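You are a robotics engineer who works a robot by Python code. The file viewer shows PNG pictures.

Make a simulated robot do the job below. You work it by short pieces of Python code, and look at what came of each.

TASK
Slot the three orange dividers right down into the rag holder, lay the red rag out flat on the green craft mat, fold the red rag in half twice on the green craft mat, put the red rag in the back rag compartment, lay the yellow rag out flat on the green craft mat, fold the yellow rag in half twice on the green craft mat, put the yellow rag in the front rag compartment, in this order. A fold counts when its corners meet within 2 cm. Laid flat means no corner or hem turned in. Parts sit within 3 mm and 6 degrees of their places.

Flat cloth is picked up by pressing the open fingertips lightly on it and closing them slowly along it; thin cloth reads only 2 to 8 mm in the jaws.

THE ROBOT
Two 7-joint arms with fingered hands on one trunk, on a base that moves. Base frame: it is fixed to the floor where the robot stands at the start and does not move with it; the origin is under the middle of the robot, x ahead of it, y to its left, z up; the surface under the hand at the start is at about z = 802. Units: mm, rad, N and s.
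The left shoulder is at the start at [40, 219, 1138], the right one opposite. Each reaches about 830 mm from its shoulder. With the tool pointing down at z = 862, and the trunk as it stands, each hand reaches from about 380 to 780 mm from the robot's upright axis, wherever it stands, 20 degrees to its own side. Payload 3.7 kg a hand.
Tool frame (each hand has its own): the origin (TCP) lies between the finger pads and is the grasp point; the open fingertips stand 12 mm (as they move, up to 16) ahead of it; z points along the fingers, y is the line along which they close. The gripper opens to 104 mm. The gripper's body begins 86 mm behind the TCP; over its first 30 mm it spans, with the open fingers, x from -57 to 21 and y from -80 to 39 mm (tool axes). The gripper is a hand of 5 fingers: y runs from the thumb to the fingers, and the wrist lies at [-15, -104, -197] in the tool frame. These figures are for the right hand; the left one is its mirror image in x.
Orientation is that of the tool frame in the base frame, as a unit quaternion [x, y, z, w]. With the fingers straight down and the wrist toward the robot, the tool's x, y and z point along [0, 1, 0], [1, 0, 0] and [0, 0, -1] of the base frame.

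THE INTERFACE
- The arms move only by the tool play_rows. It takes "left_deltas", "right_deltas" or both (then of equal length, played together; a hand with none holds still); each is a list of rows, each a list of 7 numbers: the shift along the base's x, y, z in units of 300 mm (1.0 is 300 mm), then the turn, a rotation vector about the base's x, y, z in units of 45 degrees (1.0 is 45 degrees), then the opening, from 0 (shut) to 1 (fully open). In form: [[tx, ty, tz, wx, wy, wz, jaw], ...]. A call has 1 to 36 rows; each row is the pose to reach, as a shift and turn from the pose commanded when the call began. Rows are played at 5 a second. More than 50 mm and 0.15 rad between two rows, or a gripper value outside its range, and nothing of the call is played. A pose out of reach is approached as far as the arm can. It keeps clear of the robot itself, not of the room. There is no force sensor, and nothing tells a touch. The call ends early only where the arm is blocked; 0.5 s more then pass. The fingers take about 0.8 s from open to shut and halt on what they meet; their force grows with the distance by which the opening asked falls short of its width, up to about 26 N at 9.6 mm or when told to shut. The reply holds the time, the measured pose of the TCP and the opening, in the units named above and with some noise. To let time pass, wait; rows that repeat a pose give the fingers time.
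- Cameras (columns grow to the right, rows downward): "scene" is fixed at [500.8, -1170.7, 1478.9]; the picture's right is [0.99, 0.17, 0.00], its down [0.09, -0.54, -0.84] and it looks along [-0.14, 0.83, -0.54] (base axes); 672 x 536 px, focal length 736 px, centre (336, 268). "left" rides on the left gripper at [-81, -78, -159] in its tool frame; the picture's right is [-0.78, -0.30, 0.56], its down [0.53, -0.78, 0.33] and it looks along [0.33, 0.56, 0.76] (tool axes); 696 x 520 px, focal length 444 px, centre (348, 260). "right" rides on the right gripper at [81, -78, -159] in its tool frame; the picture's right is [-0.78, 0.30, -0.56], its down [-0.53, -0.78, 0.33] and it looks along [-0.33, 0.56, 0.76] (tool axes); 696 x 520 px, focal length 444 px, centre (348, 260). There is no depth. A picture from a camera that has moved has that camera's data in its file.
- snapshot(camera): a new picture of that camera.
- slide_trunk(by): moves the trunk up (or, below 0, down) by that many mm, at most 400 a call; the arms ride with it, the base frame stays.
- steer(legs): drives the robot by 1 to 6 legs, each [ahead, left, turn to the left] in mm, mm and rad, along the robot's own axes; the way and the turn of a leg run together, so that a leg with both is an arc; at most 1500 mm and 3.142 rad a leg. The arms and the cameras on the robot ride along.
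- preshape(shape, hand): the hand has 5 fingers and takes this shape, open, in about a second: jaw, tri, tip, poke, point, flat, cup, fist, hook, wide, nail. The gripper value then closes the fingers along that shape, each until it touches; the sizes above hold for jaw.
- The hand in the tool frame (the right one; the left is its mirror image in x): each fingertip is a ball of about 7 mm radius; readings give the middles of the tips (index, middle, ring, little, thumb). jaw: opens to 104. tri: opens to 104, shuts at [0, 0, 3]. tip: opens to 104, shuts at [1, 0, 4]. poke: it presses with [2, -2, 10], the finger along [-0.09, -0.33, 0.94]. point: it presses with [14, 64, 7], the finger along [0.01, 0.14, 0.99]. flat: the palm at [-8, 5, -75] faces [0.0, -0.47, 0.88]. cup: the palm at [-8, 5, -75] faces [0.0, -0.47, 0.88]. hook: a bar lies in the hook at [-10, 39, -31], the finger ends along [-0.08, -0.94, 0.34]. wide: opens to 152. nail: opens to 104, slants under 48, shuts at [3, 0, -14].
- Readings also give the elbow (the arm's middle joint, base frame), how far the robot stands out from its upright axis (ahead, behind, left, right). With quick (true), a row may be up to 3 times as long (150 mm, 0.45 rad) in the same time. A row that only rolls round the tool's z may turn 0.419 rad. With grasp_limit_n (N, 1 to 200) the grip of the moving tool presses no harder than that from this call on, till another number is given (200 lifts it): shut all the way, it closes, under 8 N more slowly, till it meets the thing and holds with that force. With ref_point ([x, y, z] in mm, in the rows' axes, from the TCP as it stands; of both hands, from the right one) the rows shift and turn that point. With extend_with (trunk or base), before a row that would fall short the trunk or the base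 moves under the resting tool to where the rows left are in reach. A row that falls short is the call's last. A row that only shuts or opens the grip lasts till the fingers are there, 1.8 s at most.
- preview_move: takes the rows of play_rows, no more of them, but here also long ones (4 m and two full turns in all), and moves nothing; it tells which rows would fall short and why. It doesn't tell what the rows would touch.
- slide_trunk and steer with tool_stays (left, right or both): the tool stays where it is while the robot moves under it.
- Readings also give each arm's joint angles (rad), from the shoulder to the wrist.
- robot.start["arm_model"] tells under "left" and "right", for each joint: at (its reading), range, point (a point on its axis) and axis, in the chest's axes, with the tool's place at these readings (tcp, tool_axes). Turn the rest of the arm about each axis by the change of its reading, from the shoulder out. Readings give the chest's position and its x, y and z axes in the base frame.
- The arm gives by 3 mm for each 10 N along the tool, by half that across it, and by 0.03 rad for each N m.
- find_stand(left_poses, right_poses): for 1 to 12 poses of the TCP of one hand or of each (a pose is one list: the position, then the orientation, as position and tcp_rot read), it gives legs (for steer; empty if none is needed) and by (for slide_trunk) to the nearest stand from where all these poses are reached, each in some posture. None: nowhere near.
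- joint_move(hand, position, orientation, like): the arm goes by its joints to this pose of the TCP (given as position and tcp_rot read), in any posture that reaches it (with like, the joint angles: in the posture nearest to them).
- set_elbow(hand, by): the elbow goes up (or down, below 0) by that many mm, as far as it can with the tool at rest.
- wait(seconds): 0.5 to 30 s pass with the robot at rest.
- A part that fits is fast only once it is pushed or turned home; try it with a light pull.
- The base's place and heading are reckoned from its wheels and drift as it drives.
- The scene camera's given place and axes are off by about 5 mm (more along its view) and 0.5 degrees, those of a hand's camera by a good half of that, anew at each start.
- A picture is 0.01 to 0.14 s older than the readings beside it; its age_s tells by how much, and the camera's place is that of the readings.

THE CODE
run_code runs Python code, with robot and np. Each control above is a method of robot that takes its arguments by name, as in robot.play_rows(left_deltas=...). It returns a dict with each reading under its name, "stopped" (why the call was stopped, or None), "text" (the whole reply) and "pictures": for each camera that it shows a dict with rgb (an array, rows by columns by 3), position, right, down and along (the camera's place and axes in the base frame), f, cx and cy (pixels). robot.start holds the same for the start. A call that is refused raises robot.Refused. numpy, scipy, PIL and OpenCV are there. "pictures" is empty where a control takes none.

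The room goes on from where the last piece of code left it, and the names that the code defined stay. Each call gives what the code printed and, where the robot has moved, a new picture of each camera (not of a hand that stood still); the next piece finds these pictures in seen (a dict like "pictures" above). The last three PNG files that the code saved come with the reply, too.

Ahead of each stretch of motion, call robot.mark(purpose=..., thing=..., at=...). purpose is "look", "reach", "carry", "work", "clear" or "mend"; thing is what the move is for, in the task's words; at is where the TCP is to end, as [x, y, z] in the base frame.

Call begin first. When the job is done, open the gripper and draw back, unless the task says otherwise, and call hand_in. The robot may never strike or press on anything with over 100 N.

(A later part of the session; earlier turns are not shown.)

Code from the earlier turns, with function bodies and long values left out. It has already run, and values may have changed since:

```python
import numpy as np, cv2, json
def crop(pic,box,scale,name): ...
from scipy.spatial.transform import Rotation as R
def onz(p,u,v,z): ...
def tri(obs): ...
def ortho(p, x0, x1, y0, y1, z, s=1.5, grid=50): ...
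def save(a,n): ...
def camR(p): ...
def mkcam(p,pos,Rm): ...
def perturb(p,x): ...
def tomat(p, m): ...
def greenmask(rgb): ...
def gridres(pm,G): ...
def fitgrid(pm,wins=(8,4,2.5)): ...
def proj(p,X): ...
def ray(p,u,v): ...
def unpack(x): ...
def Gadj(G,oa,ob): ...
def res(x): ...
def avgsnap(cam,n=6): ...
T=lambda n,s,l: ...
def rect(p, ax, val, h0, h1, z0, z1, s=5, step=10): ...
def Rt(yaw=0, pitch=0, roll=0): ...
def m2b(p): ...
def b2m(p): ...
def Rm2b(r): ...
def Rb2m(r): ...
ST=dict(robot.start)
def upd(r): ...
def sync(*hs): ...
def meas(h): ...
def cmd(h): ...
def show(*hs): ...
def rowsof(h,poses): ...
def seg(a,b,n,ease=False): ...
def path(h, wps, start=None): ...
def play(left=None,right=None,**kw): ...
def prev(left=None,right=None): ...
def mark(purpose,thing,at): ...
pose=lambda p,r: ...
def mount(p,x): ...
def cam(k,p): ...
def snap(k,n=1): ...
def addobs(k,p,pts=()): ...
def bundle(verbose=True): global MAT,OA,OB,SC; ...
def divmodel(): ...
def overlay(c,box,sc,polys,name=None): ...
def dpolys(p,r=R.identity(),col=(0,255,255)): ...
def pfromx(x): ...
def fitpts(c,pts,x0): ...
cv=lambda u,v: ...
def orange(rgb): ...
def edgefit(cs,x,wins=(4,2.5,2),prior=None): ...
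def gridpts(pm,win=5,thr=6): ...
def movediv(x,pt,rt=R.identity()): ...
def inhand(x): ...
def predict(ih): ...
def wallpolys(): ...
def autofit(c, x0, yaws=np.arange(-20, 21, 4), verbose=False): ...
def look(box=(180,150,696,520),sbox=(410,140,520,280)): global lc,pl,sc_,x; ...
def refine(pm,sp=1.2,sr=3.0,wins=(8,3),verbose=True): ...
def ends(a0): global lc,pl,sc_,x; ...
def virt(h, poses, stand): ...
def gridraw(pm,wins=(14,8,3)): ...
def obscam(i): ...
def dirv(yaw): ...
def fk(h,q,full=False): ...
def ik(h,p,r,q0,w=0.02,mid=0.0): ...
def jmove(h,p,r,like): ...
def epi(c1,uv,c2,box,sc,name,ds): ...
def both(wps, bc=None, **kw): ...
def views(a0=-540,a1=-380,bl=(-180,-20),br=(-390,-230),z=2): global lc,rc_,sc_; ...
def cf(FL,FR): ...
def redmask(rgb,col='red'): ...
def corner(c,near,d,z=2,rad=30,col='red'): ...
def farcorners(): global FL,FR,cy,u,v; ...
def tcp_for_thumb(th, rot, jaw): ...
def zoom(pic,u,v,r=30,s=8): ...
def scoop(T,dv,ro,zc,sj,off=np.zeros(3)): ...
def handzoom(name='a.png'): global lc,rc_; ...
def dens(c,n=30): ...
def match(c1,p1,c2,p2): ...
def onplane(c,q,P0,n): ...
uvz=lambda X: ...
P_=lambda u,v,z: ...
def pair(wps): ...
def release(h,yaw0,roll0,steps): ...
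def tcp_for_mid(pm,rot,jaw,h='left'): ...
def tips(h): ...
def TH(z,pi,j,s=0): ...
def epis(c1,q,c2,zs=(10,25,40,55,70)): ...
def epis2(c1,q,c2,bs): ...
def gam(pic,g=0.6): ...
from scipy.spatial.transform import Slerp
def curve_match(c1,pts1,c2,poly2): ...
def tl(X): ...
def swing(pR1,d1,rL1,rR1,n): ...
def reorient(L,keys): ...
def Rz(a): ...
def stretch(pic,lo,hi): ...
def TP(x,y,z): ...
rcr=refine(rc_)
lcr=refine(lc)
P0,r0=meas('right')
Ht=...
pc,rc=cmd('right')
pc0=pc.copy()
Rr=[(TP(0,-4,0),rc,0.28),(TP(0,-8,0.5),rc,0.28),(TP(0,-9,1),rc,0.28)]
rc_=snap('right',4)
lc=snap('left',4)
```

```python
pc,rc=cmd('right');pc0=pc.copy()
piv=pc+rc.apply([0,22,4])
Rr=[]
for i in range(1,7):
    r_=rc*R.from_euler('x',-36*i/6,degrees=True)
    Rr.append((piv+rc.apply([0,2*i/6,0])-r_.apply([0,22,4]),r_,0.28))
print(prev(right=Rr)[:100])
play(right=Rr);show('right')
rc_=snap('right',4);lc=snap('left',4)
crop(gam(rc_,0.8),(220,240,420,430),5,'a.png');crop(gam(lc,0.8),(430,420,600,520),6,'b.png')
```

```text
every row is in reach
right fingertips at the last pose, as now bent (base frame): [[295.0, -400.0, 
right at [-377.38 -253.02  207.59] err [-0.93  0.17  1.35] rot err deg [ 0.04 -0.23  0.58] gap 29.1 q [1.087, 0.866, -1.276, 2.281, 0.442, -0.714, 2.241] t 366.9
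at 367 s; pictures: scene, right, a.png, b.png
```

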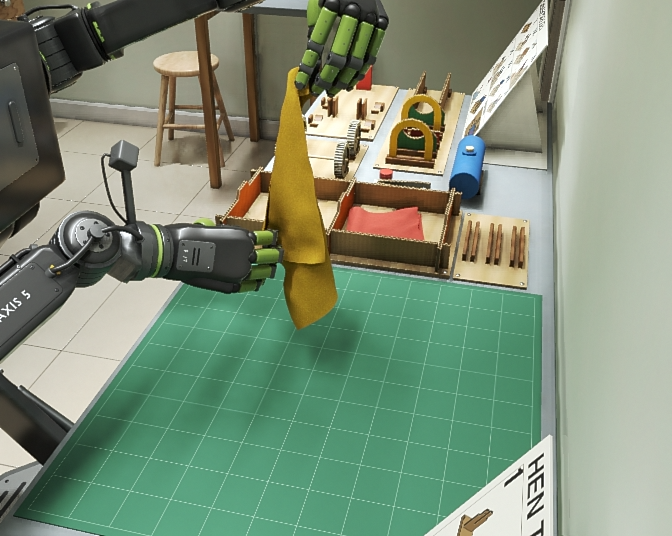

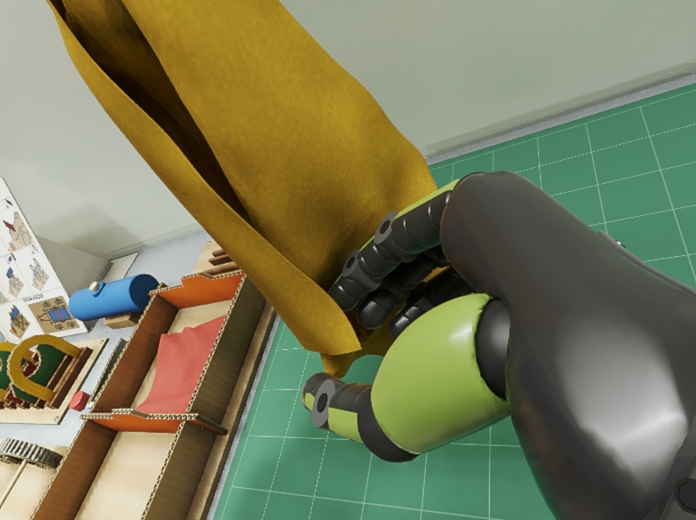

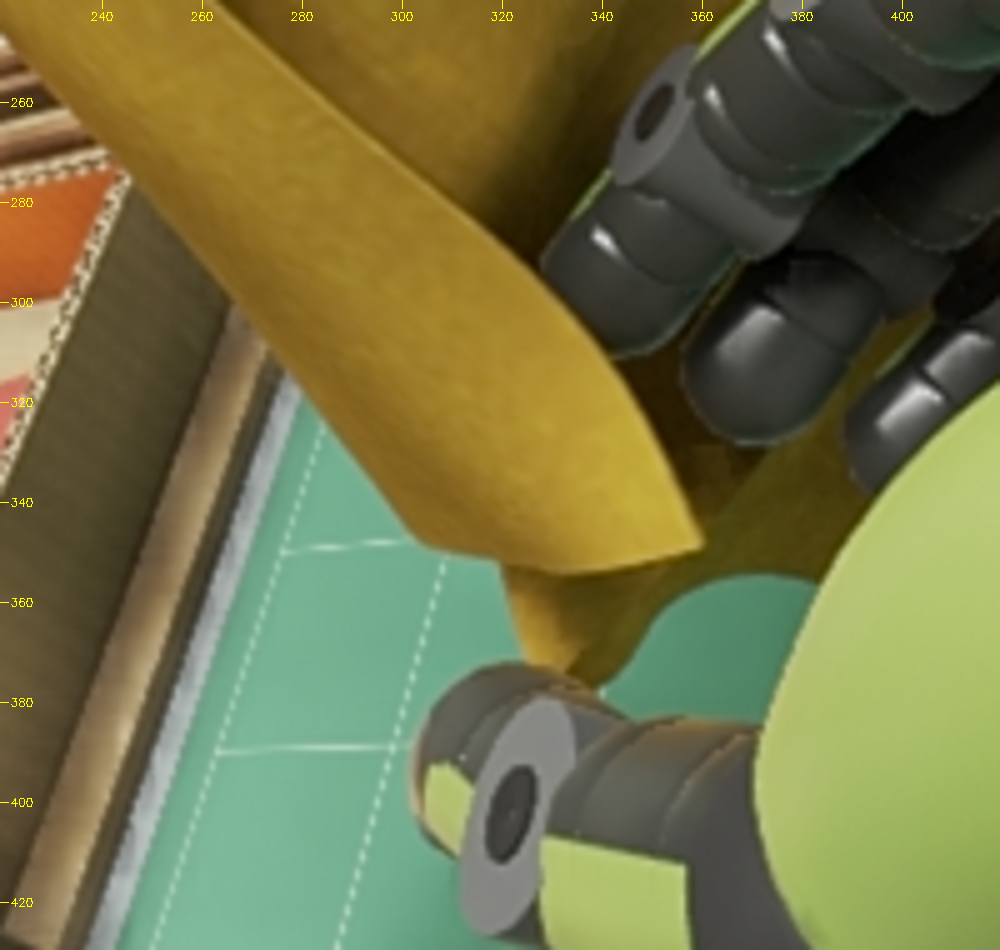

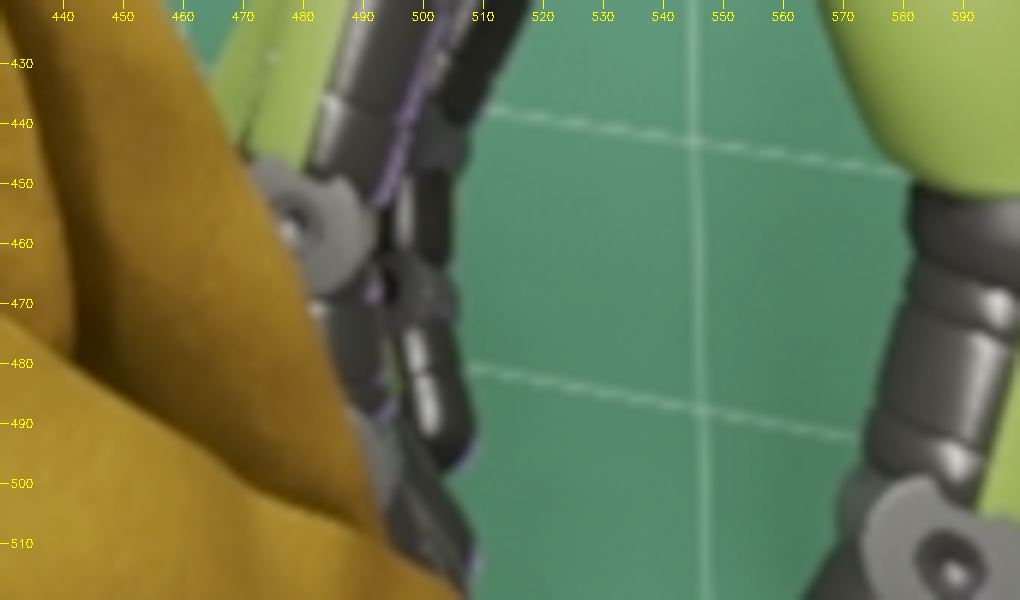

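```python
rc_=snap('right',6);lc=snap('left',6);sc_=snap('scene',6)
rcp=rcr;Htp=Ht.copy()
rcr=refine(rc_);lcr=refine(lc);P0,r0=meas('right')
crop(gam(rc_,0.8),(220,240,420,430),5,'a.png');crop(gam(lc,0.8),(430,460,530,520),9,'b.png');crop(gam(sc_,0.7),(235,200,305,280),10,'c.png')
Ht=curve_match(rcr,[(360,348),(351,328),(342,312),(325,293),(300,271),(275,250)],lcr,[(520,532),(505,519),(493,511),(484,506),(471,502),(455,489),(441,480)]);print(tl(Ht))
print('prev hem in tool',tl(Htp),proj(rcr,Htp).round())
print(tl(tips('right')),proj(rcr,tips('right')).round(),proj(sc_,tips('right')).round())
for y in (-10,-5,0,5,10,15):
    print(y,[tl(onplane(rcr,q,P0+r0.apply([0,y,0]),r0.apply([0,1,0]))) for q in ((360,348),(342,312),(332,354))])
```

```text
refine n 161 med 0.05 [ 1.04  1.29 -1.02 -2.58  0.7  -0.23]
refine n 197 med 0.05 [-0.42  0.87  0.2   2.84 -0.42  1.22]
(360, 348) [-369.8 -250.9  192.4] [520. 532.] 1.0
(351, 328) [-365.6 -250.8  202.6] [514.3 527.1] 0.0
(342, 312) [-362.5 -250.4  211.2] [509.7 523. ] 0.2
(325, 293) [-360.  -248.7  223.4] [505.5 519.4] 0.0
(300, 271) [-358.4 -245.4  238.4] [502.5 517.3] 0.0
(275, 250) [-357.2 -242.2  252.1] [500.  515.7] 0.0
[[-12.7   7.8   8.5]
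 [ -3.   11.7   4.9]
 [  5.3  14.5   2.1]
 [ 17.3  16.4  -0.9]
 [ 32.5  17.2  -3.7]
 [ 46.4  17.7  -6. ]]
prev hem in tool [[-4.1  4.1 -0.3]
 [ 2.1  6.8 -0.2]
 [ 8.8  8.9 -0.5]
 [17.1 11.4 -2.2]
 [28.3 12.2 -4.2]
 [40.4 12.9 -6.2]] [[355. 342.]
 [345. 330.]
 [335. 318.]
 [323. 302.]
 [305. 286.]
 [283. 267.]]
[[  5.7  21.8   4. ]
 [-10.2  21.    4.2]
 [-26.8  21.9  -0.8]
 [-41.9  24.  -12.4]
 [  0.  -23.2   3.4]] [[344. 299.]
 [370. 318.]
 [403. 331.]
 [444. 337.]
 [322. 398.]] [[268. 234.]
 [266. 246.]
 [263. 260.]
 [259. 273.]
 [235. 231.]]
-10 [array([  6.8, -10. , -25.9]), array([ 25.7, -10. , -41.2]), array([  8.5, -10. ,  -9.1])]
-5 [array([  1.2,  -5. , -16. ]), array([ 21.5,  -5. , -32.4]), array([ 3. , -5. ,  2.1])]
0 [array([-4.4, -0. , -6. ]), array([ 17.4,   0. , -23.6]), array([-2.4,  0. , 13.4])]
5 [array([-9.9,  5. ,  3.9]), array([ 13.2,   5. , -14.8]), array([-7.9,  5. , 24.6])]
10 [array([-15.5,  10. ,  13.8]), array([ 9.1, 10. , -6. ]), array([-13.3,  10. ,  35.8])]
15 [array([-21.1,  15. ,  23.8]), array([ 4.9, 15. ,  2.7]), array([-18.8,  15. ,  47. ])]
at 371 s; pictures: a.png, b.png, c.png
```

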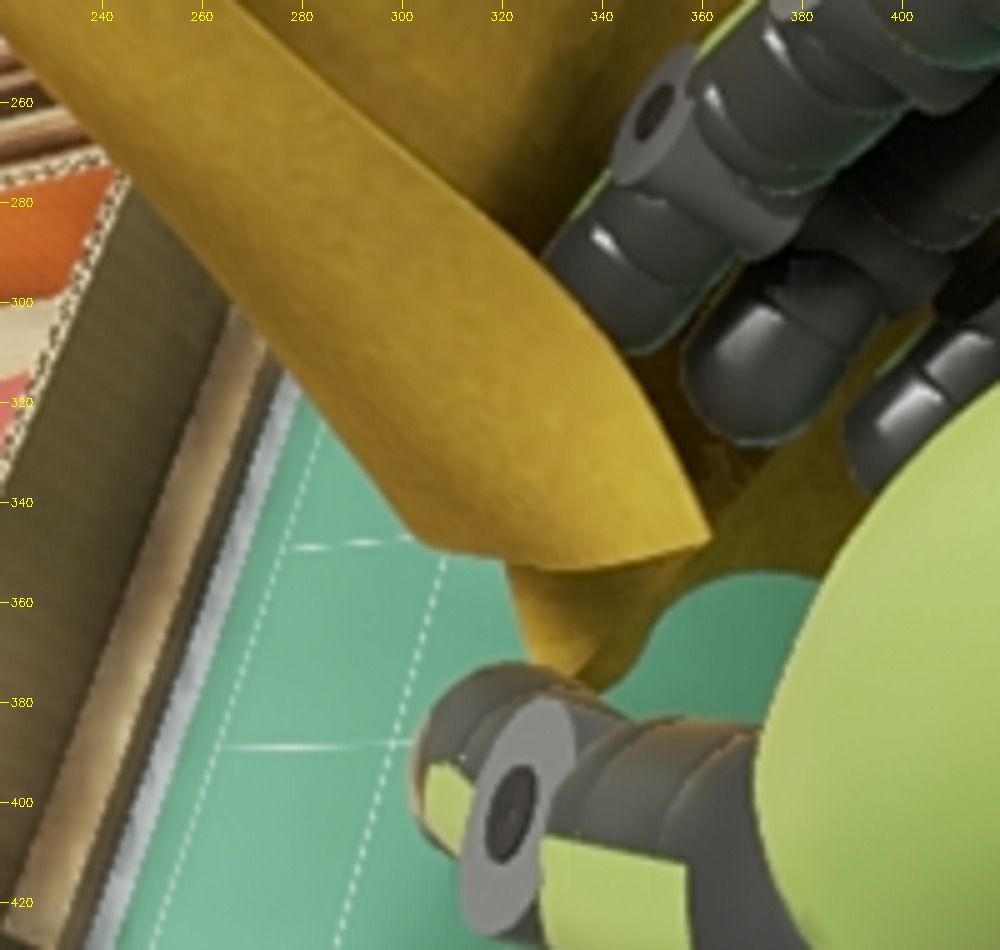

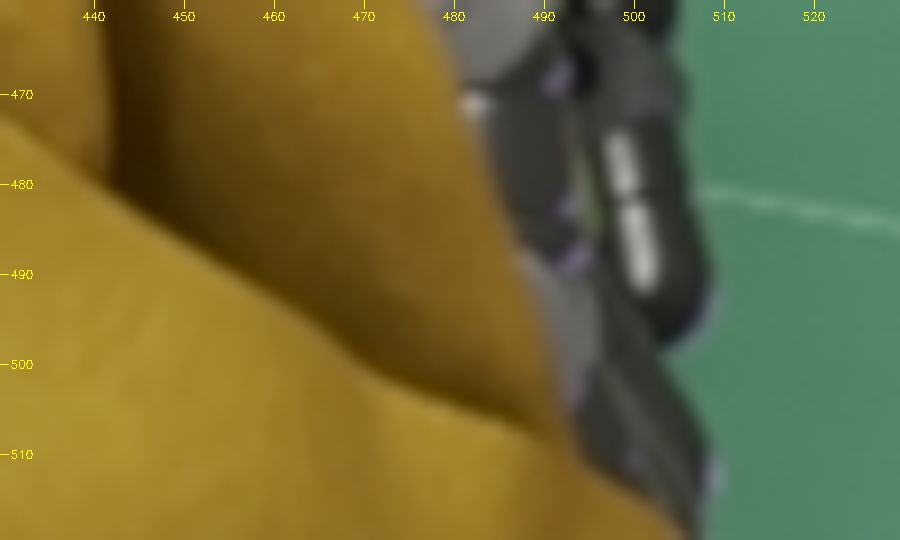

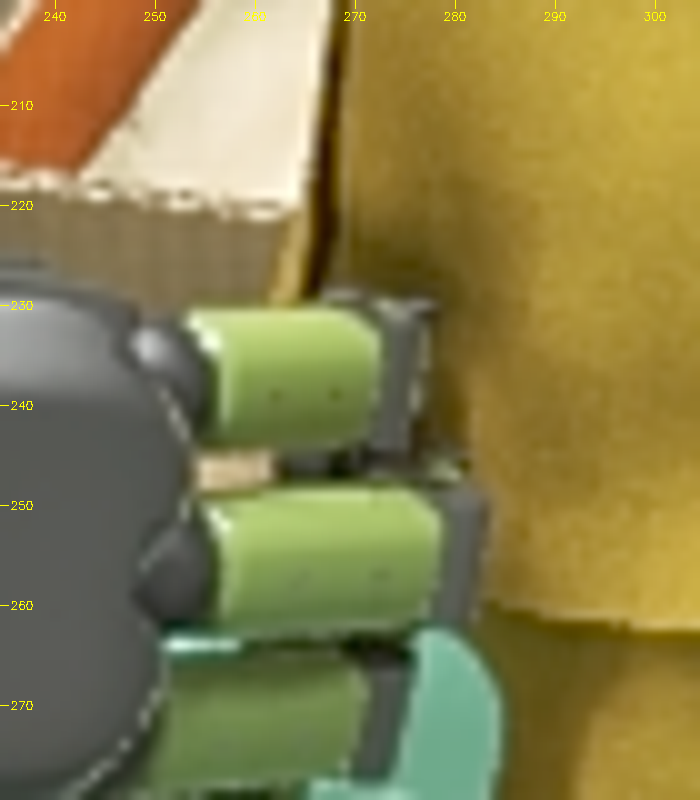

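```python
pc,rc=cmd('right');pc0=pc.copy()
Rr=[(TP(0,-10,7),rc,0.28),(TP(0,-20,17),rc,0.28)]
play(right=Rr);show('right')
rc_=snap('right',4);lc=snap('left',4);sc_=snap('scene',4)
crop(gam(rc_,0.8),(220,240,420,430),5,'a.png');crop(gam(lc,0.8),(400,420,600,520),5,'b.png')
```

```text
right at [-396.82 -237.01  199.89] err [-1.74 -1.29 -0.27] rot err deg [ 0.04 -0.23  0.58] gap 29.1 q [1.035, 0.813, -1.269, 2.327, 0.36, -0.794, 2.276] t 374.2
at 375 s; pictures: scene, right, a.png, b.png
```

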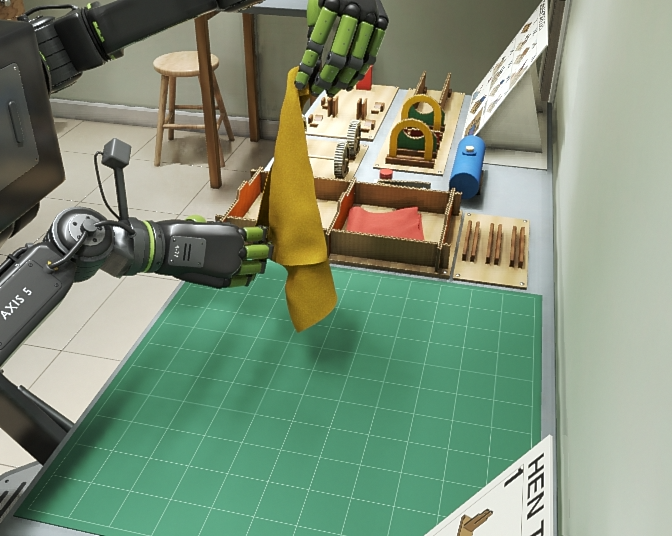

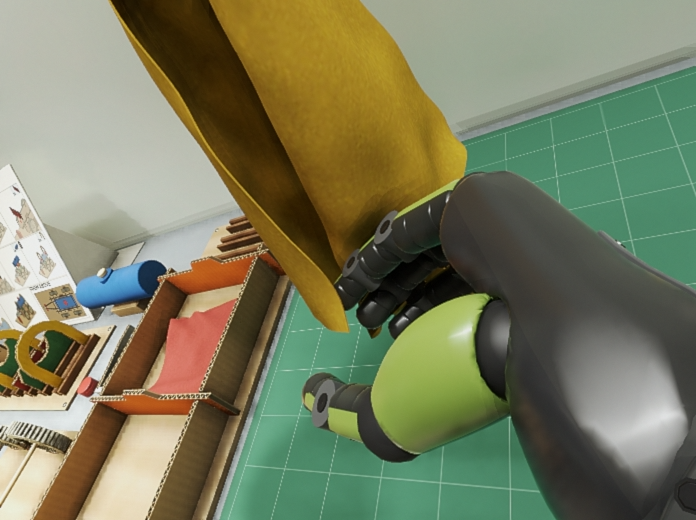

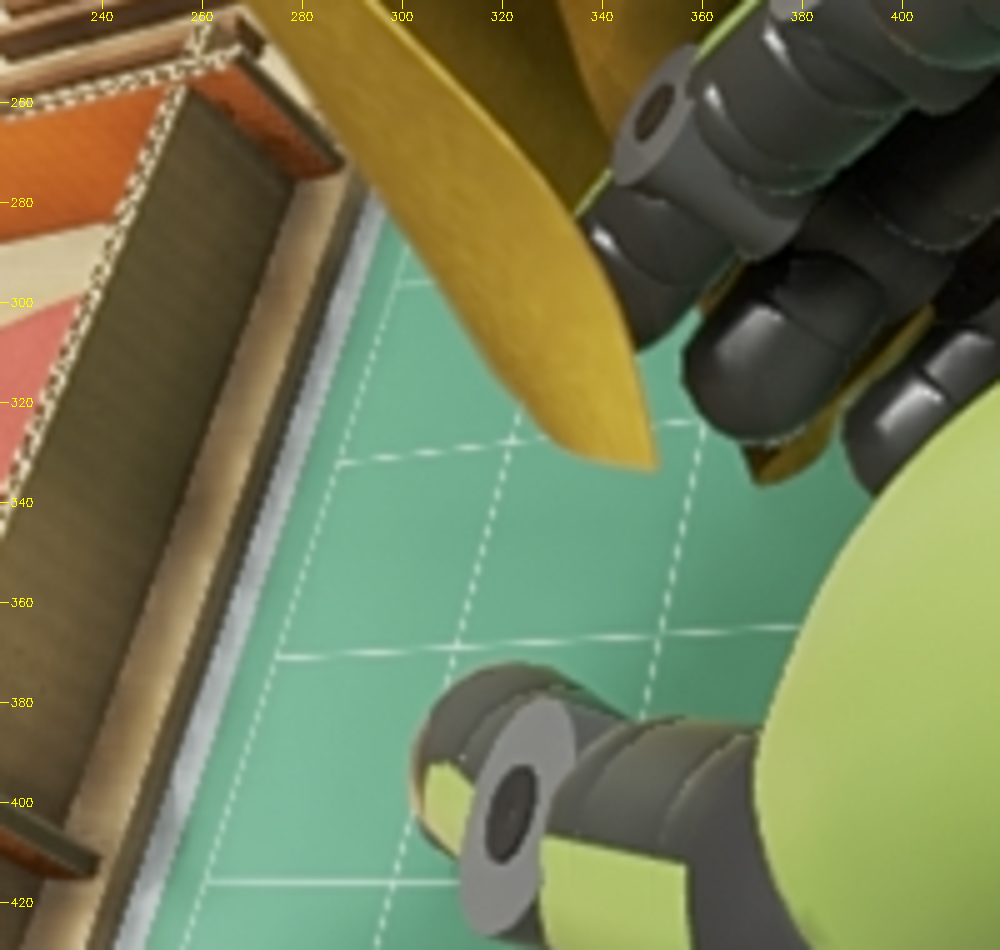

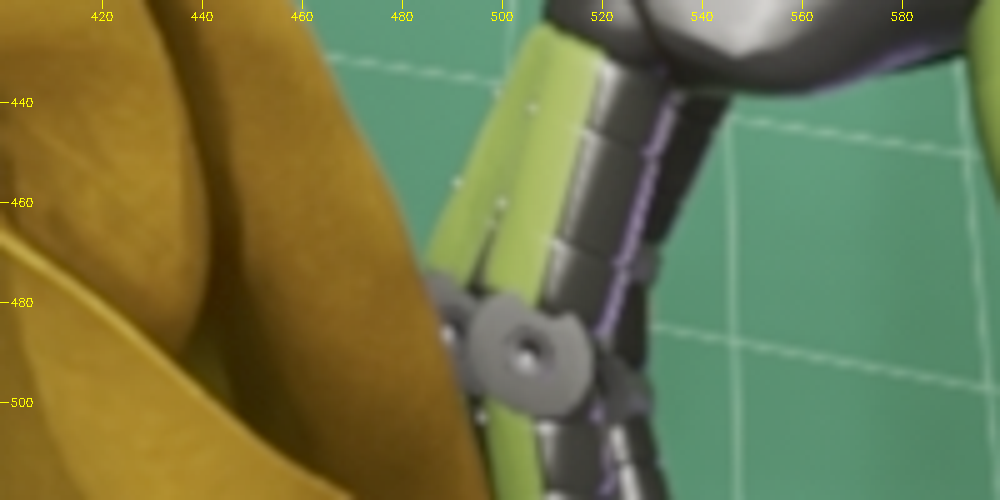

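```python
pc,rc=cmd('right');pc0=pc.copy()
Rr=[(TP(0,6,5),rc,0.28),(TP(0,11,9),rc,0.28)]
play(right=Rr);show('right')
rc_=snap('right',4);lc=snap('left',4);sc_=snap('scene',4)
crop(gam(rc_,0.8),(220,220,440,430),4.6,'a.png');crop(gam(lc,0.8),(400,420,600,520),5,'b.png')
```

```text
right at [-384.83 -229.61  196.59] err [-1.37 -1.1   0.29] rot err deg [ 0.05 -0.1   0.67] gap 29.1 q [1.038, 0.778, -1.274, 2.274, 0.365, -0.777, 2.26] t 378.1
at 379 s; pictures: scene, right, a.png, b.png
```

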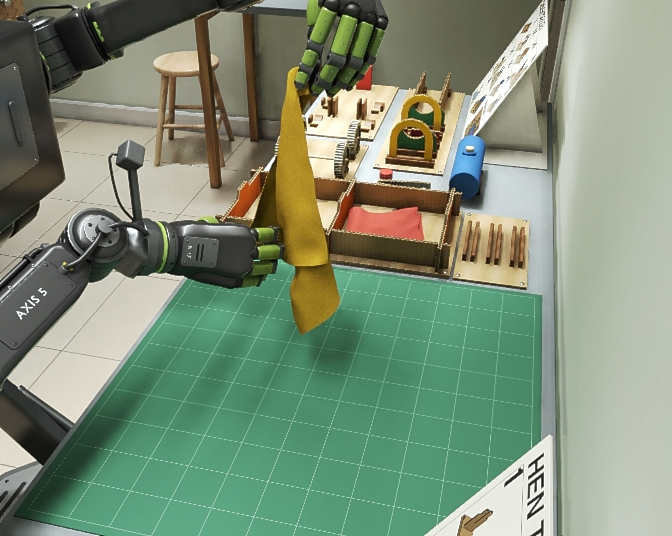

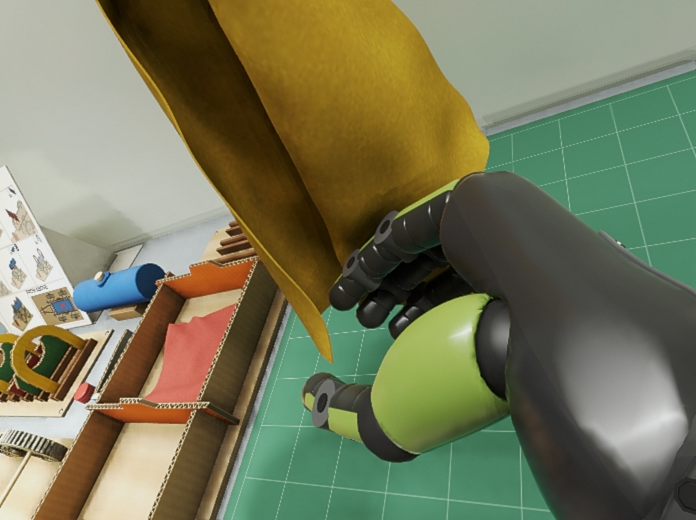

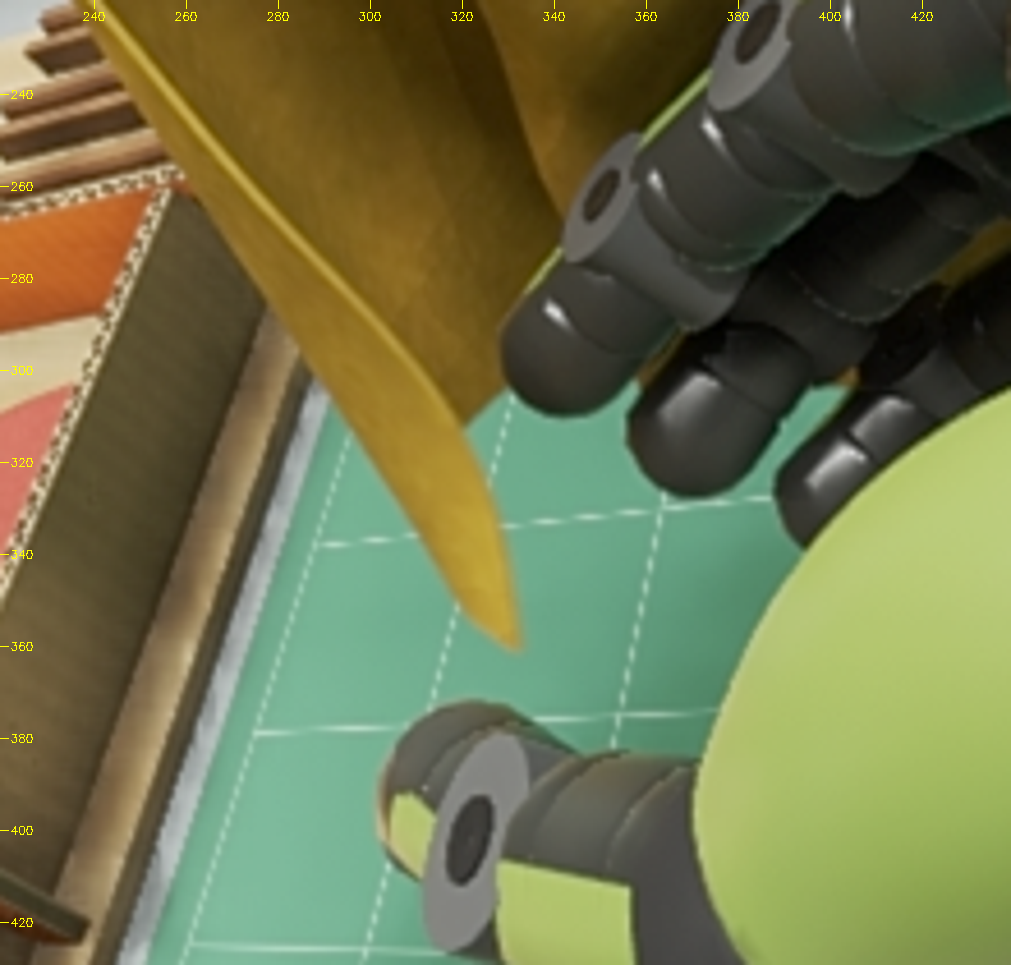

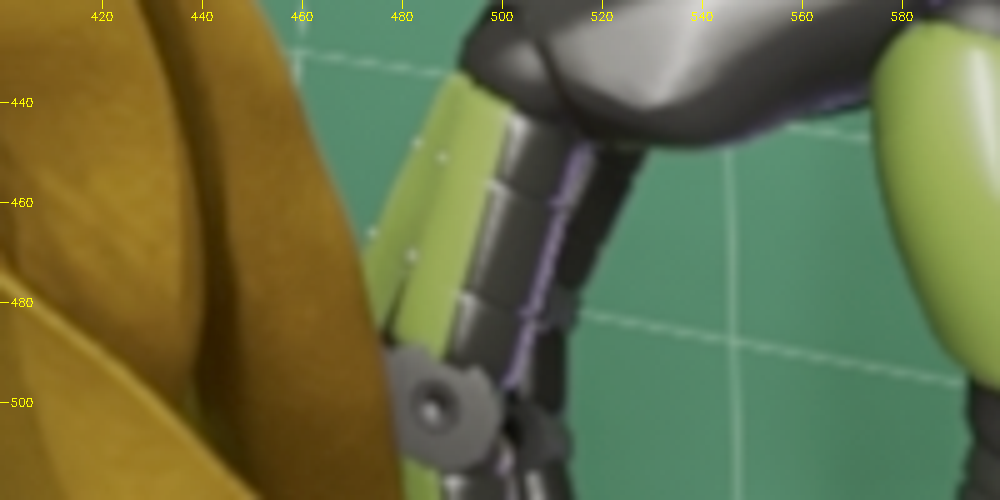

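```python
rc_=snap('right',6);lc=snap('left',6);sc_=snap('scene',10)
rcr=refine(rc_);lcr=refine(lc);P0,r0=meas('right')
crop(gam(rc_,0.8),(80,0,400,400),2.6,'a.png');crop(gam(lc,0.8),(350,400,500,520),5,'b.png');crop(gam(sc_,0.7),(230,120,310,260),7,'c.png')
for y in (-10,-5,0,5,10,15):
    Ps=[onplane(rcr,q,P0+r0.apply([0,y,0]),r0.apply([0,1,0])) for q in ((332,361),(321,313),(280,267))]
    print(y,tl(Ps).tolist(),proj(sc_,Ps).round().tolist(),np.linalg.norm(Ps[0]-meas('left')[0]).round())
```

```text
refine n 164 med 0.06 [ 1.83  0.1  -0.54 -1.66  0.6  -0.34]
refine n 207 med 0.06 [ 0.39  1.01 -0.41  1.41  0.17 -0.35]
-10 [[6.2, -10.0, -3.9], [30.3, -10.0, -33.3], [52.4, -10.0, -44.3]] [[244.0, 227.0], [237.0, 210.0], [236.0, 193.0]] 229.0
-5 [[0.5, -5.0, 7.7], [26.5, -5.0, -24.0], [50.2, -5.0, -35.8]] [[250.0, 231.0], [243.0, 214.0], [242.0, 195.0]] 236.0
0 [[-5.2, -0.0, 19.3], [22.6, -0.0, -14.6], [48.0, 0.0, -27.2]] [[256.0, 235.0], [249.0, 217.0], [248.0, 198.0]] 245.0
5 [[-10.9, 5.0, 30.8], [18.7, 5.0, -5.3], [45.8, 5.0, -18.7]] [[263.0, 239.0], [255.0, 220.0], [254.0, 200.0]] 254.0
10 [[-16.6, 10.0, 42.4], [14.8, 10.0, 4.1], [43.7, 10.0, -10.2]] [[269.0, 243.0], [261.0, 223.0], [260.0, 202.0]] 263.0
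15 [[-22.3, 15.0, 54.0], [11.0, 15.0, 13.4], [41.5, 15.0, -1.7]] [[275.0, 247.0], [267.0, 226.0], [266.0, 204.0]] 273.0
at 382 s; pictures: a.png, b.png, c.png
```

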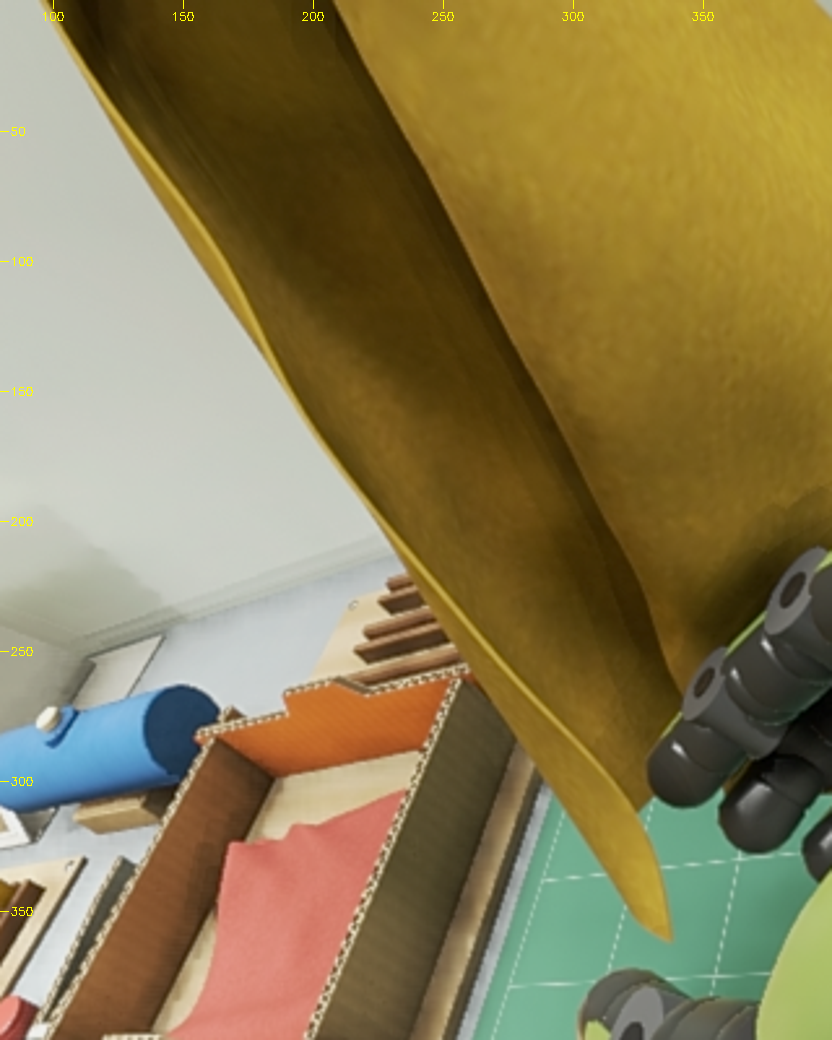

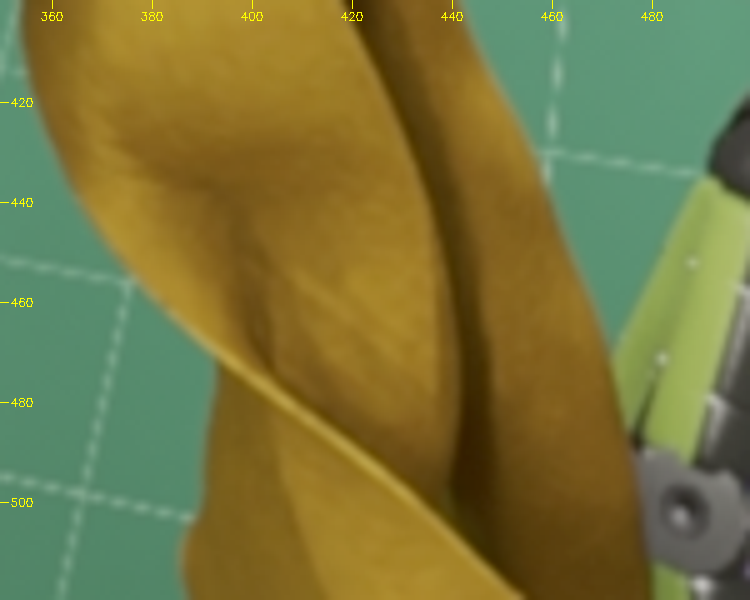

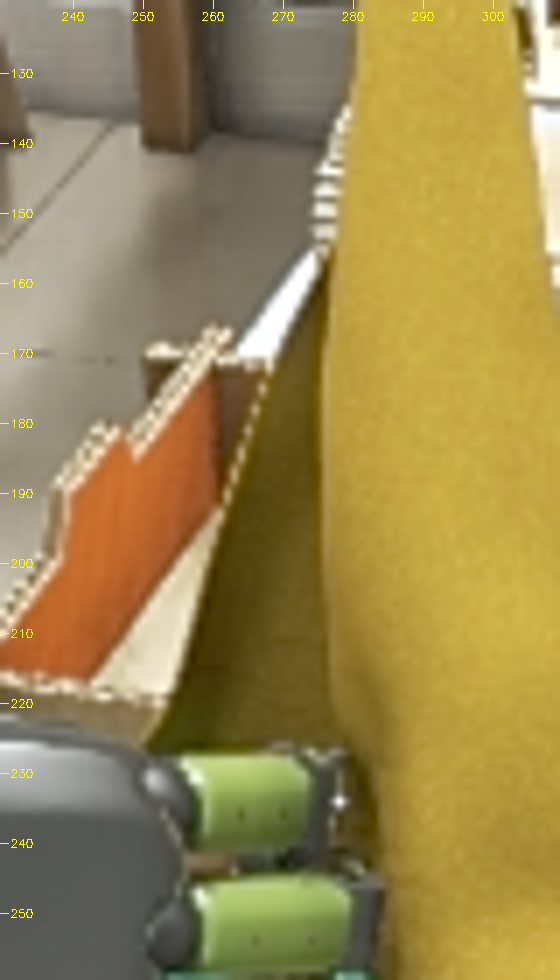

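```python
pc,rc=cmd('right');pc0=pc.copy()
Pt=TP(14,0,8)
Rr=[(TP(7,0,4),rc,0.27),(Pt,rc,0.24),(Pt,rc,0.16),(Pt,rc,0.08),(Pt,rc,0.02),(Pt,rc,0)]
play(right=Rr,grasp_limit_n=9);show('right')
rc_=snap('right',4);lc=snap('left',4);sc_=snap('scene',4)
crop(gam(rc_,0.8),(220,220,440,430),4.6,'a.png');crop(gam(sc_,0.7),(220,160,320,280),7,'c.png')
```

```text
right at [-383.64 -217.28  207.29] err [-1.69 -1.55  1.27] rot err deg [ 0.05 -0.1   0.67] gap 5.9 q [1.063, 0.73, -1.265, 2.267, 0.382, -0.827, 2.262] t 387.5
at 388 s; pictures: scene, right, a.png, c.png
```

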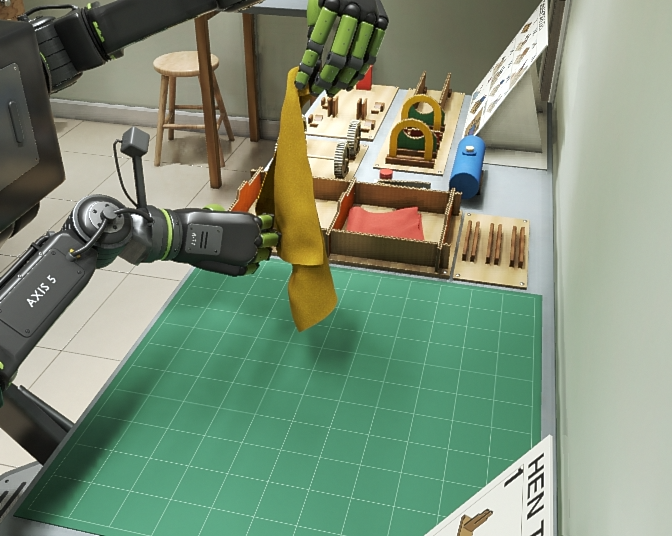

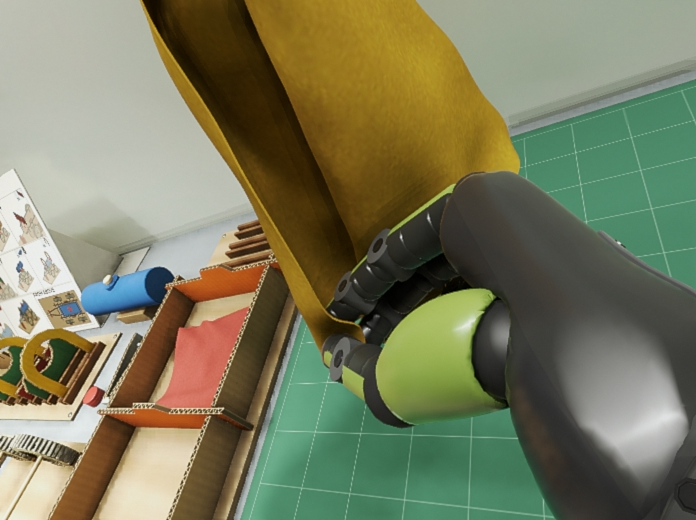

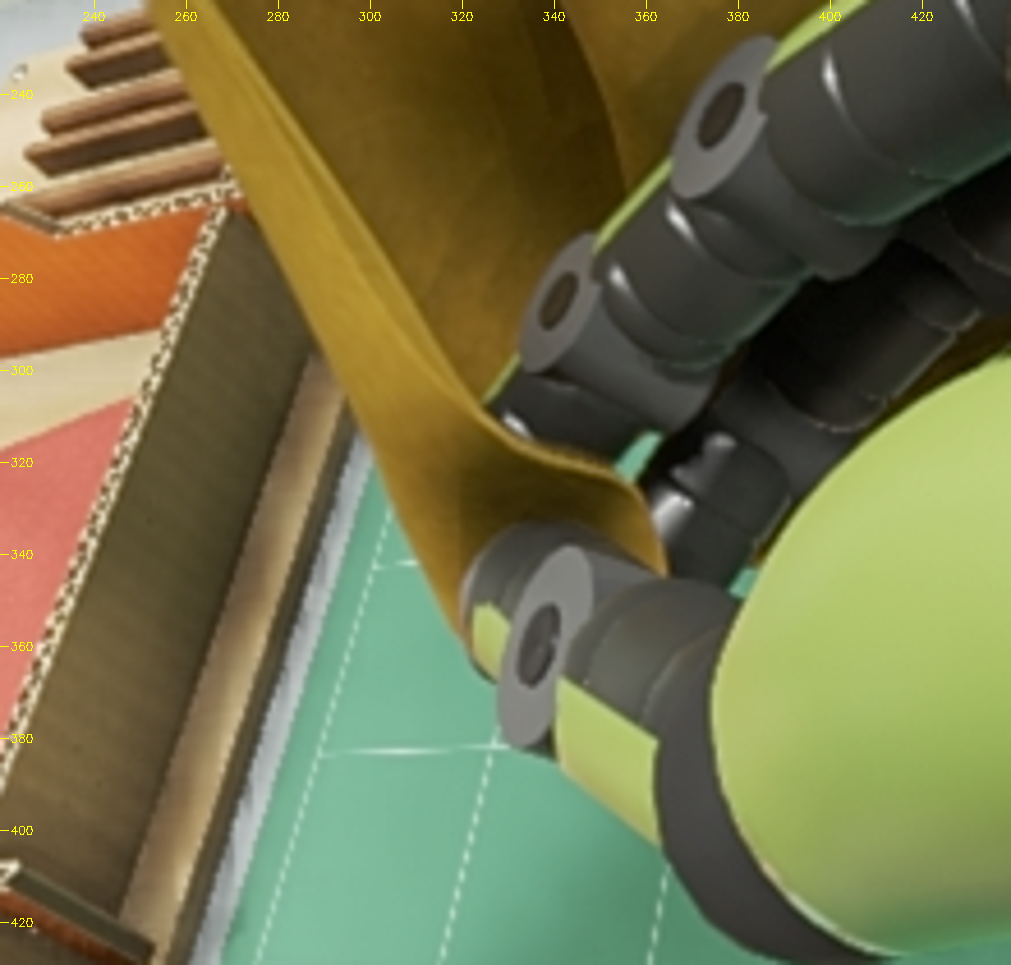

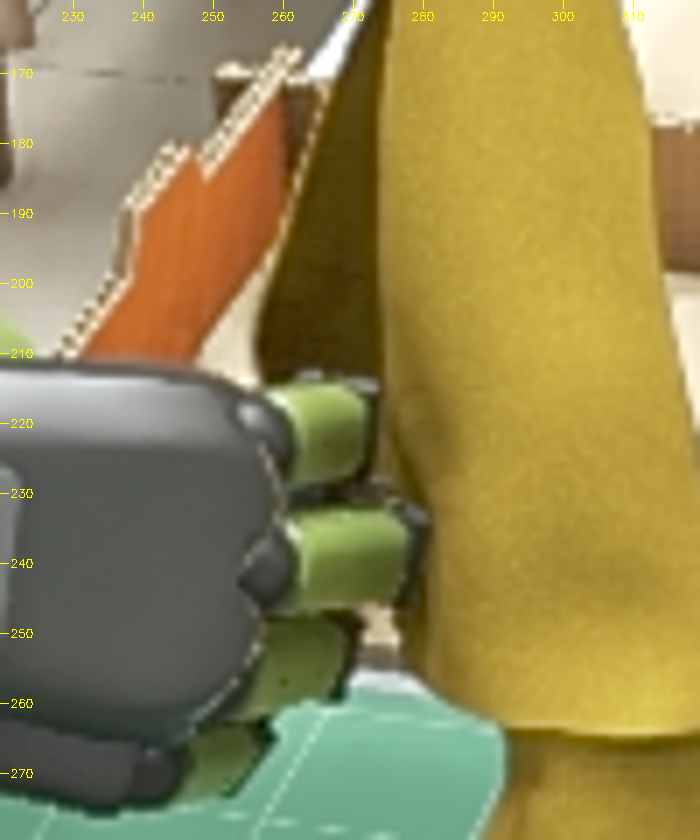

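```python
lc=snap('left',6);lcr=refine(lc)
crop(gam(lc,0.8),(220,40,696,360),2.2,'a.png')
r=robot.start
print({k:v for k,v in ST.items() if 'elbow' in k}, b2m(ST['right_elbow']) if 'right_elbow' in ST else None)
```

```text
refine n 212 med 0.06 [ 0.36  1.03 -0.38  1.37  0.16 -0.32]
{'left_elbow': [172.2, -52.5, 1249.4], 'right_elbow': [57.2, -810.5, 1026.6]} [-561.4  -677.24  223.39]
at 390 s; pictures: a.png
```

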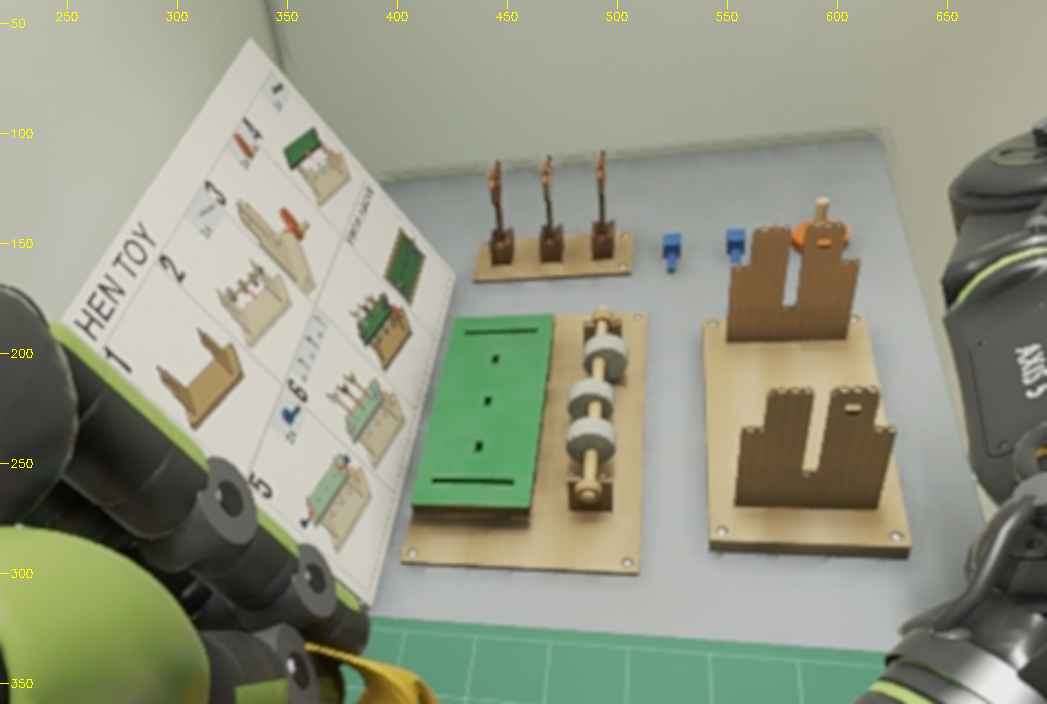

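```python
for nm,q in (('base2 NL',(542,291)),('base2 NR',(632,293)),('base1 NL',(402,296)),('base1 NR',(509,301)),('sign foot',(388,317)),('sign foot far',(427,165))): print(nm,onz(lcr,*q,-2).round())
p1=onz(lcr,554,269,12);p2=onz(lcr,618,270,12);print('plate',p1.round(),p2.round())
n=np.cross(p2-p1,[0,0,1]);print('plate top',onplane(lcr,(569,216),p1,n).round(),onplane(lcr,(618,216),p1,n).round())
print('sign top near',onplane(sc_,(550,436),np.array([0,-580.,0]),np.array([0,1.,0])).round())
def UV(phi): 
    a=np.radians(phi);return np.array([-np.sin(a),np.cos(a),0]),np.array([np.cos(a),np.sin(a),0])
u_,v_=UV(25);Cn=np.array([-410,-367.5,0])
q0=np.array([1.3,0.9,-1.25,1.8,1.5,-1.2,0.5])
for nm,P,r_ in (('lay end',Cn+28*v_-113*u_+[0,0,24],Rt(25,35,10)),('scoop',Cn+15*v_-120*u_+[0,0,10],Rt(65,22,0)),('scoop2',Cn+15*v_-120*u_+[0,0,10],Rt(45,22,0))):
    q,e=ik('right',P,r_,q0);print(nm,P.round(),q.round(2),round(e,1),[p.round().tolist() for p in fk('right',q,True)[2][3:]])
```

```text
base2 NL [-400. -639.   -2.]
base2 NR [-519. -643.   -2.]
base1 NL [-185. -616.   -2.]
base1 NR [-353. -617.   -2.]
sign foot [-170. -571.   -2.]
sign foot far [-171. -996.   -2.]
plate [-417. -673.   12.] [-503. -674.   12.]
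plate top [-429. -673.  119.] [-488. -674.  117.]
sign top near [ -23. -580.  271.]
lay end [-337. -458.   24.] [ 0.13  1.   -0.55  1.95  0.78 -0.2   0.28] 0.0 [[-740.0, -738.0, 164.0], [-656.0, -698.0, 142.0], [-493.0, -585.0, 121.0], [-450.0, -556.0, 105.0]]
scoop [-346. -470.   10.] [ 0.53  1.   -0.75  1.64  1.96 -0.8  -1.12] 0.0 [[-676.0, -736.0, 189.0], [-584.0, -714.0, 172.0], [-404.0, -631.0, 154.0], [-384.0, -588.0, 125.0]]
scoop2 [-346. -470.   10.] [ 0.87  1.2  -1.34  1.88  1.51 -0.22 -0.35] 0.0 [[-676.0, -765.0, 257.0], [-599.0, -723.0, 219.0], [-456.0, -601.0, 154.0], [-423.0, -568.0, 125.0]]
at 390 s; pictures: none, as the robot has not moved
```

```python
Cn=np.array([-410,-282.5,0]);u_,v_=UV(25)
pL0,rL0=cmd('left');pR0,rR0=cmd('right')
d0=pR0-pL0;rad0=np.linalg.norm(d0);psi0=np.degrees(np.arctan2(d0[1],d0[0]));th0=np.degrees(np.arccos(-d0[2]/rad0));print(rad0,psi0,th0)
pL1=Cn+285*v_+111*u_+[0,0,318]
def spread(yl,n=20):
    L=[];Rr=[]
    for i in range(1,n+1):
        t=i/n;s=0.5*t+0.5*t*t*(3-2*t)
        psi=np.radians(psi0+(295-psi0)*s);th=np.radians(th0+(90-th0)*s**0.85)
        pl=pL0+(pL1-pL0)*s;pl[2]=pL0[2]+(pL1[2]-pL0[2])*s**2.5
        pr=pl+(rad0+(222-rad0)*s)*np.array([np.sin(th)*np.cos(psi),np.sin(th)*np.sin(psi),-np.cos(th)])
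        L.append((pl,Rt(-60+(yl+60)*s,14-9*s,-25+10*s),0));Rr.append((pr,Slerp([0,1],R.concatenate([rR0,Rt(25,12,20)]))(s),0))
    return L,Rr
for yl in (65,50):
    L,Rr=spread(yl)
    print(yl,prev(left=L,right=Rr)[:300].replace('\n',' '))
print(np.round([np.r_[l[0],r[0]] for l,r in zip(L,Rr)][::2]))
```

```text
225.12640052082205 154.3977147123018 23.805183655809504
65 every row is in reach left fingertips at the last pose, as now bent (base frame): [[473.0, -224.0, 1120.0], [455.0, -216.0, 1115.0], [439.0, -209.0, 1114.0], [424.0, -200.0, 1122.0], [460.0, -225.0, 1117.0]] right fingertips at the last pose, as now bent (base frame): [[546.0, -423.0, 1122.0], [552.
50 every row is in reach left fingertips at the last pose, as now bent (base frame): [[472.0, -227.0, 1120.0], [457.0, -215.0, 1115.0], [443.0, -204.0, 1114.0], [432.0, -191.0, 1122.0], [460.0, -224.0, 1117.0]] right fingertips at the last pose, as now bent (base frame): [[546.0, -423.0, 1122.0], [552.
[[-297. -249.  412. -392. -212.  212.]
 [-289. -235.  412. -411. -211.  224.]
 [-279. -216.  410. -426. -223.  241.]
 [-268. -194.  407. -427. -248.  259.]
 [-256. -170.  400. -407. -280.  277.]
 [-243. -146.  390. -363. -308.  293.]
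 [-231. -123.  376. -301. -322.  306.]
 [-219. -101.  359. -233. -318.  314.]
 [-209.  -82.  341. -170. -299.  318.]
 [-202.  -67.  325. -122. -274.  318.]]
at 390 s; pictures: scene
```

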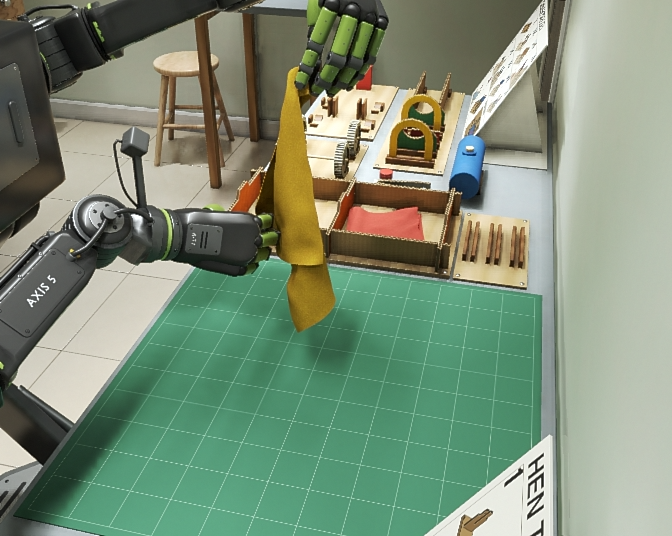

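```python
L,Rr=spread(55)
mark('work','yellow rag',Rr[-1][0]);play(left=L,right=Rr);show()
```

```text
left at [-200.57  -60.86  317.49] err [-1.96  0.59 -0.51] rot err deg [-0.16  0.33  0.09] gap 0.0 q [2.271, 0.431, -2.157, 1.452, 1.449, -1.396, 1.955] t 394.9
right at [-107.12 -262.92  315.69] err [-2.33 -0.26 -2.31] rot err deg [-0.26  0.39  0.32] gap 3.7 q [1.719, 0.094, -1.264, 0.525, 1.717, -1.012, 0.003] t 394.9
at 395 s; pictures: scene, right, left
```

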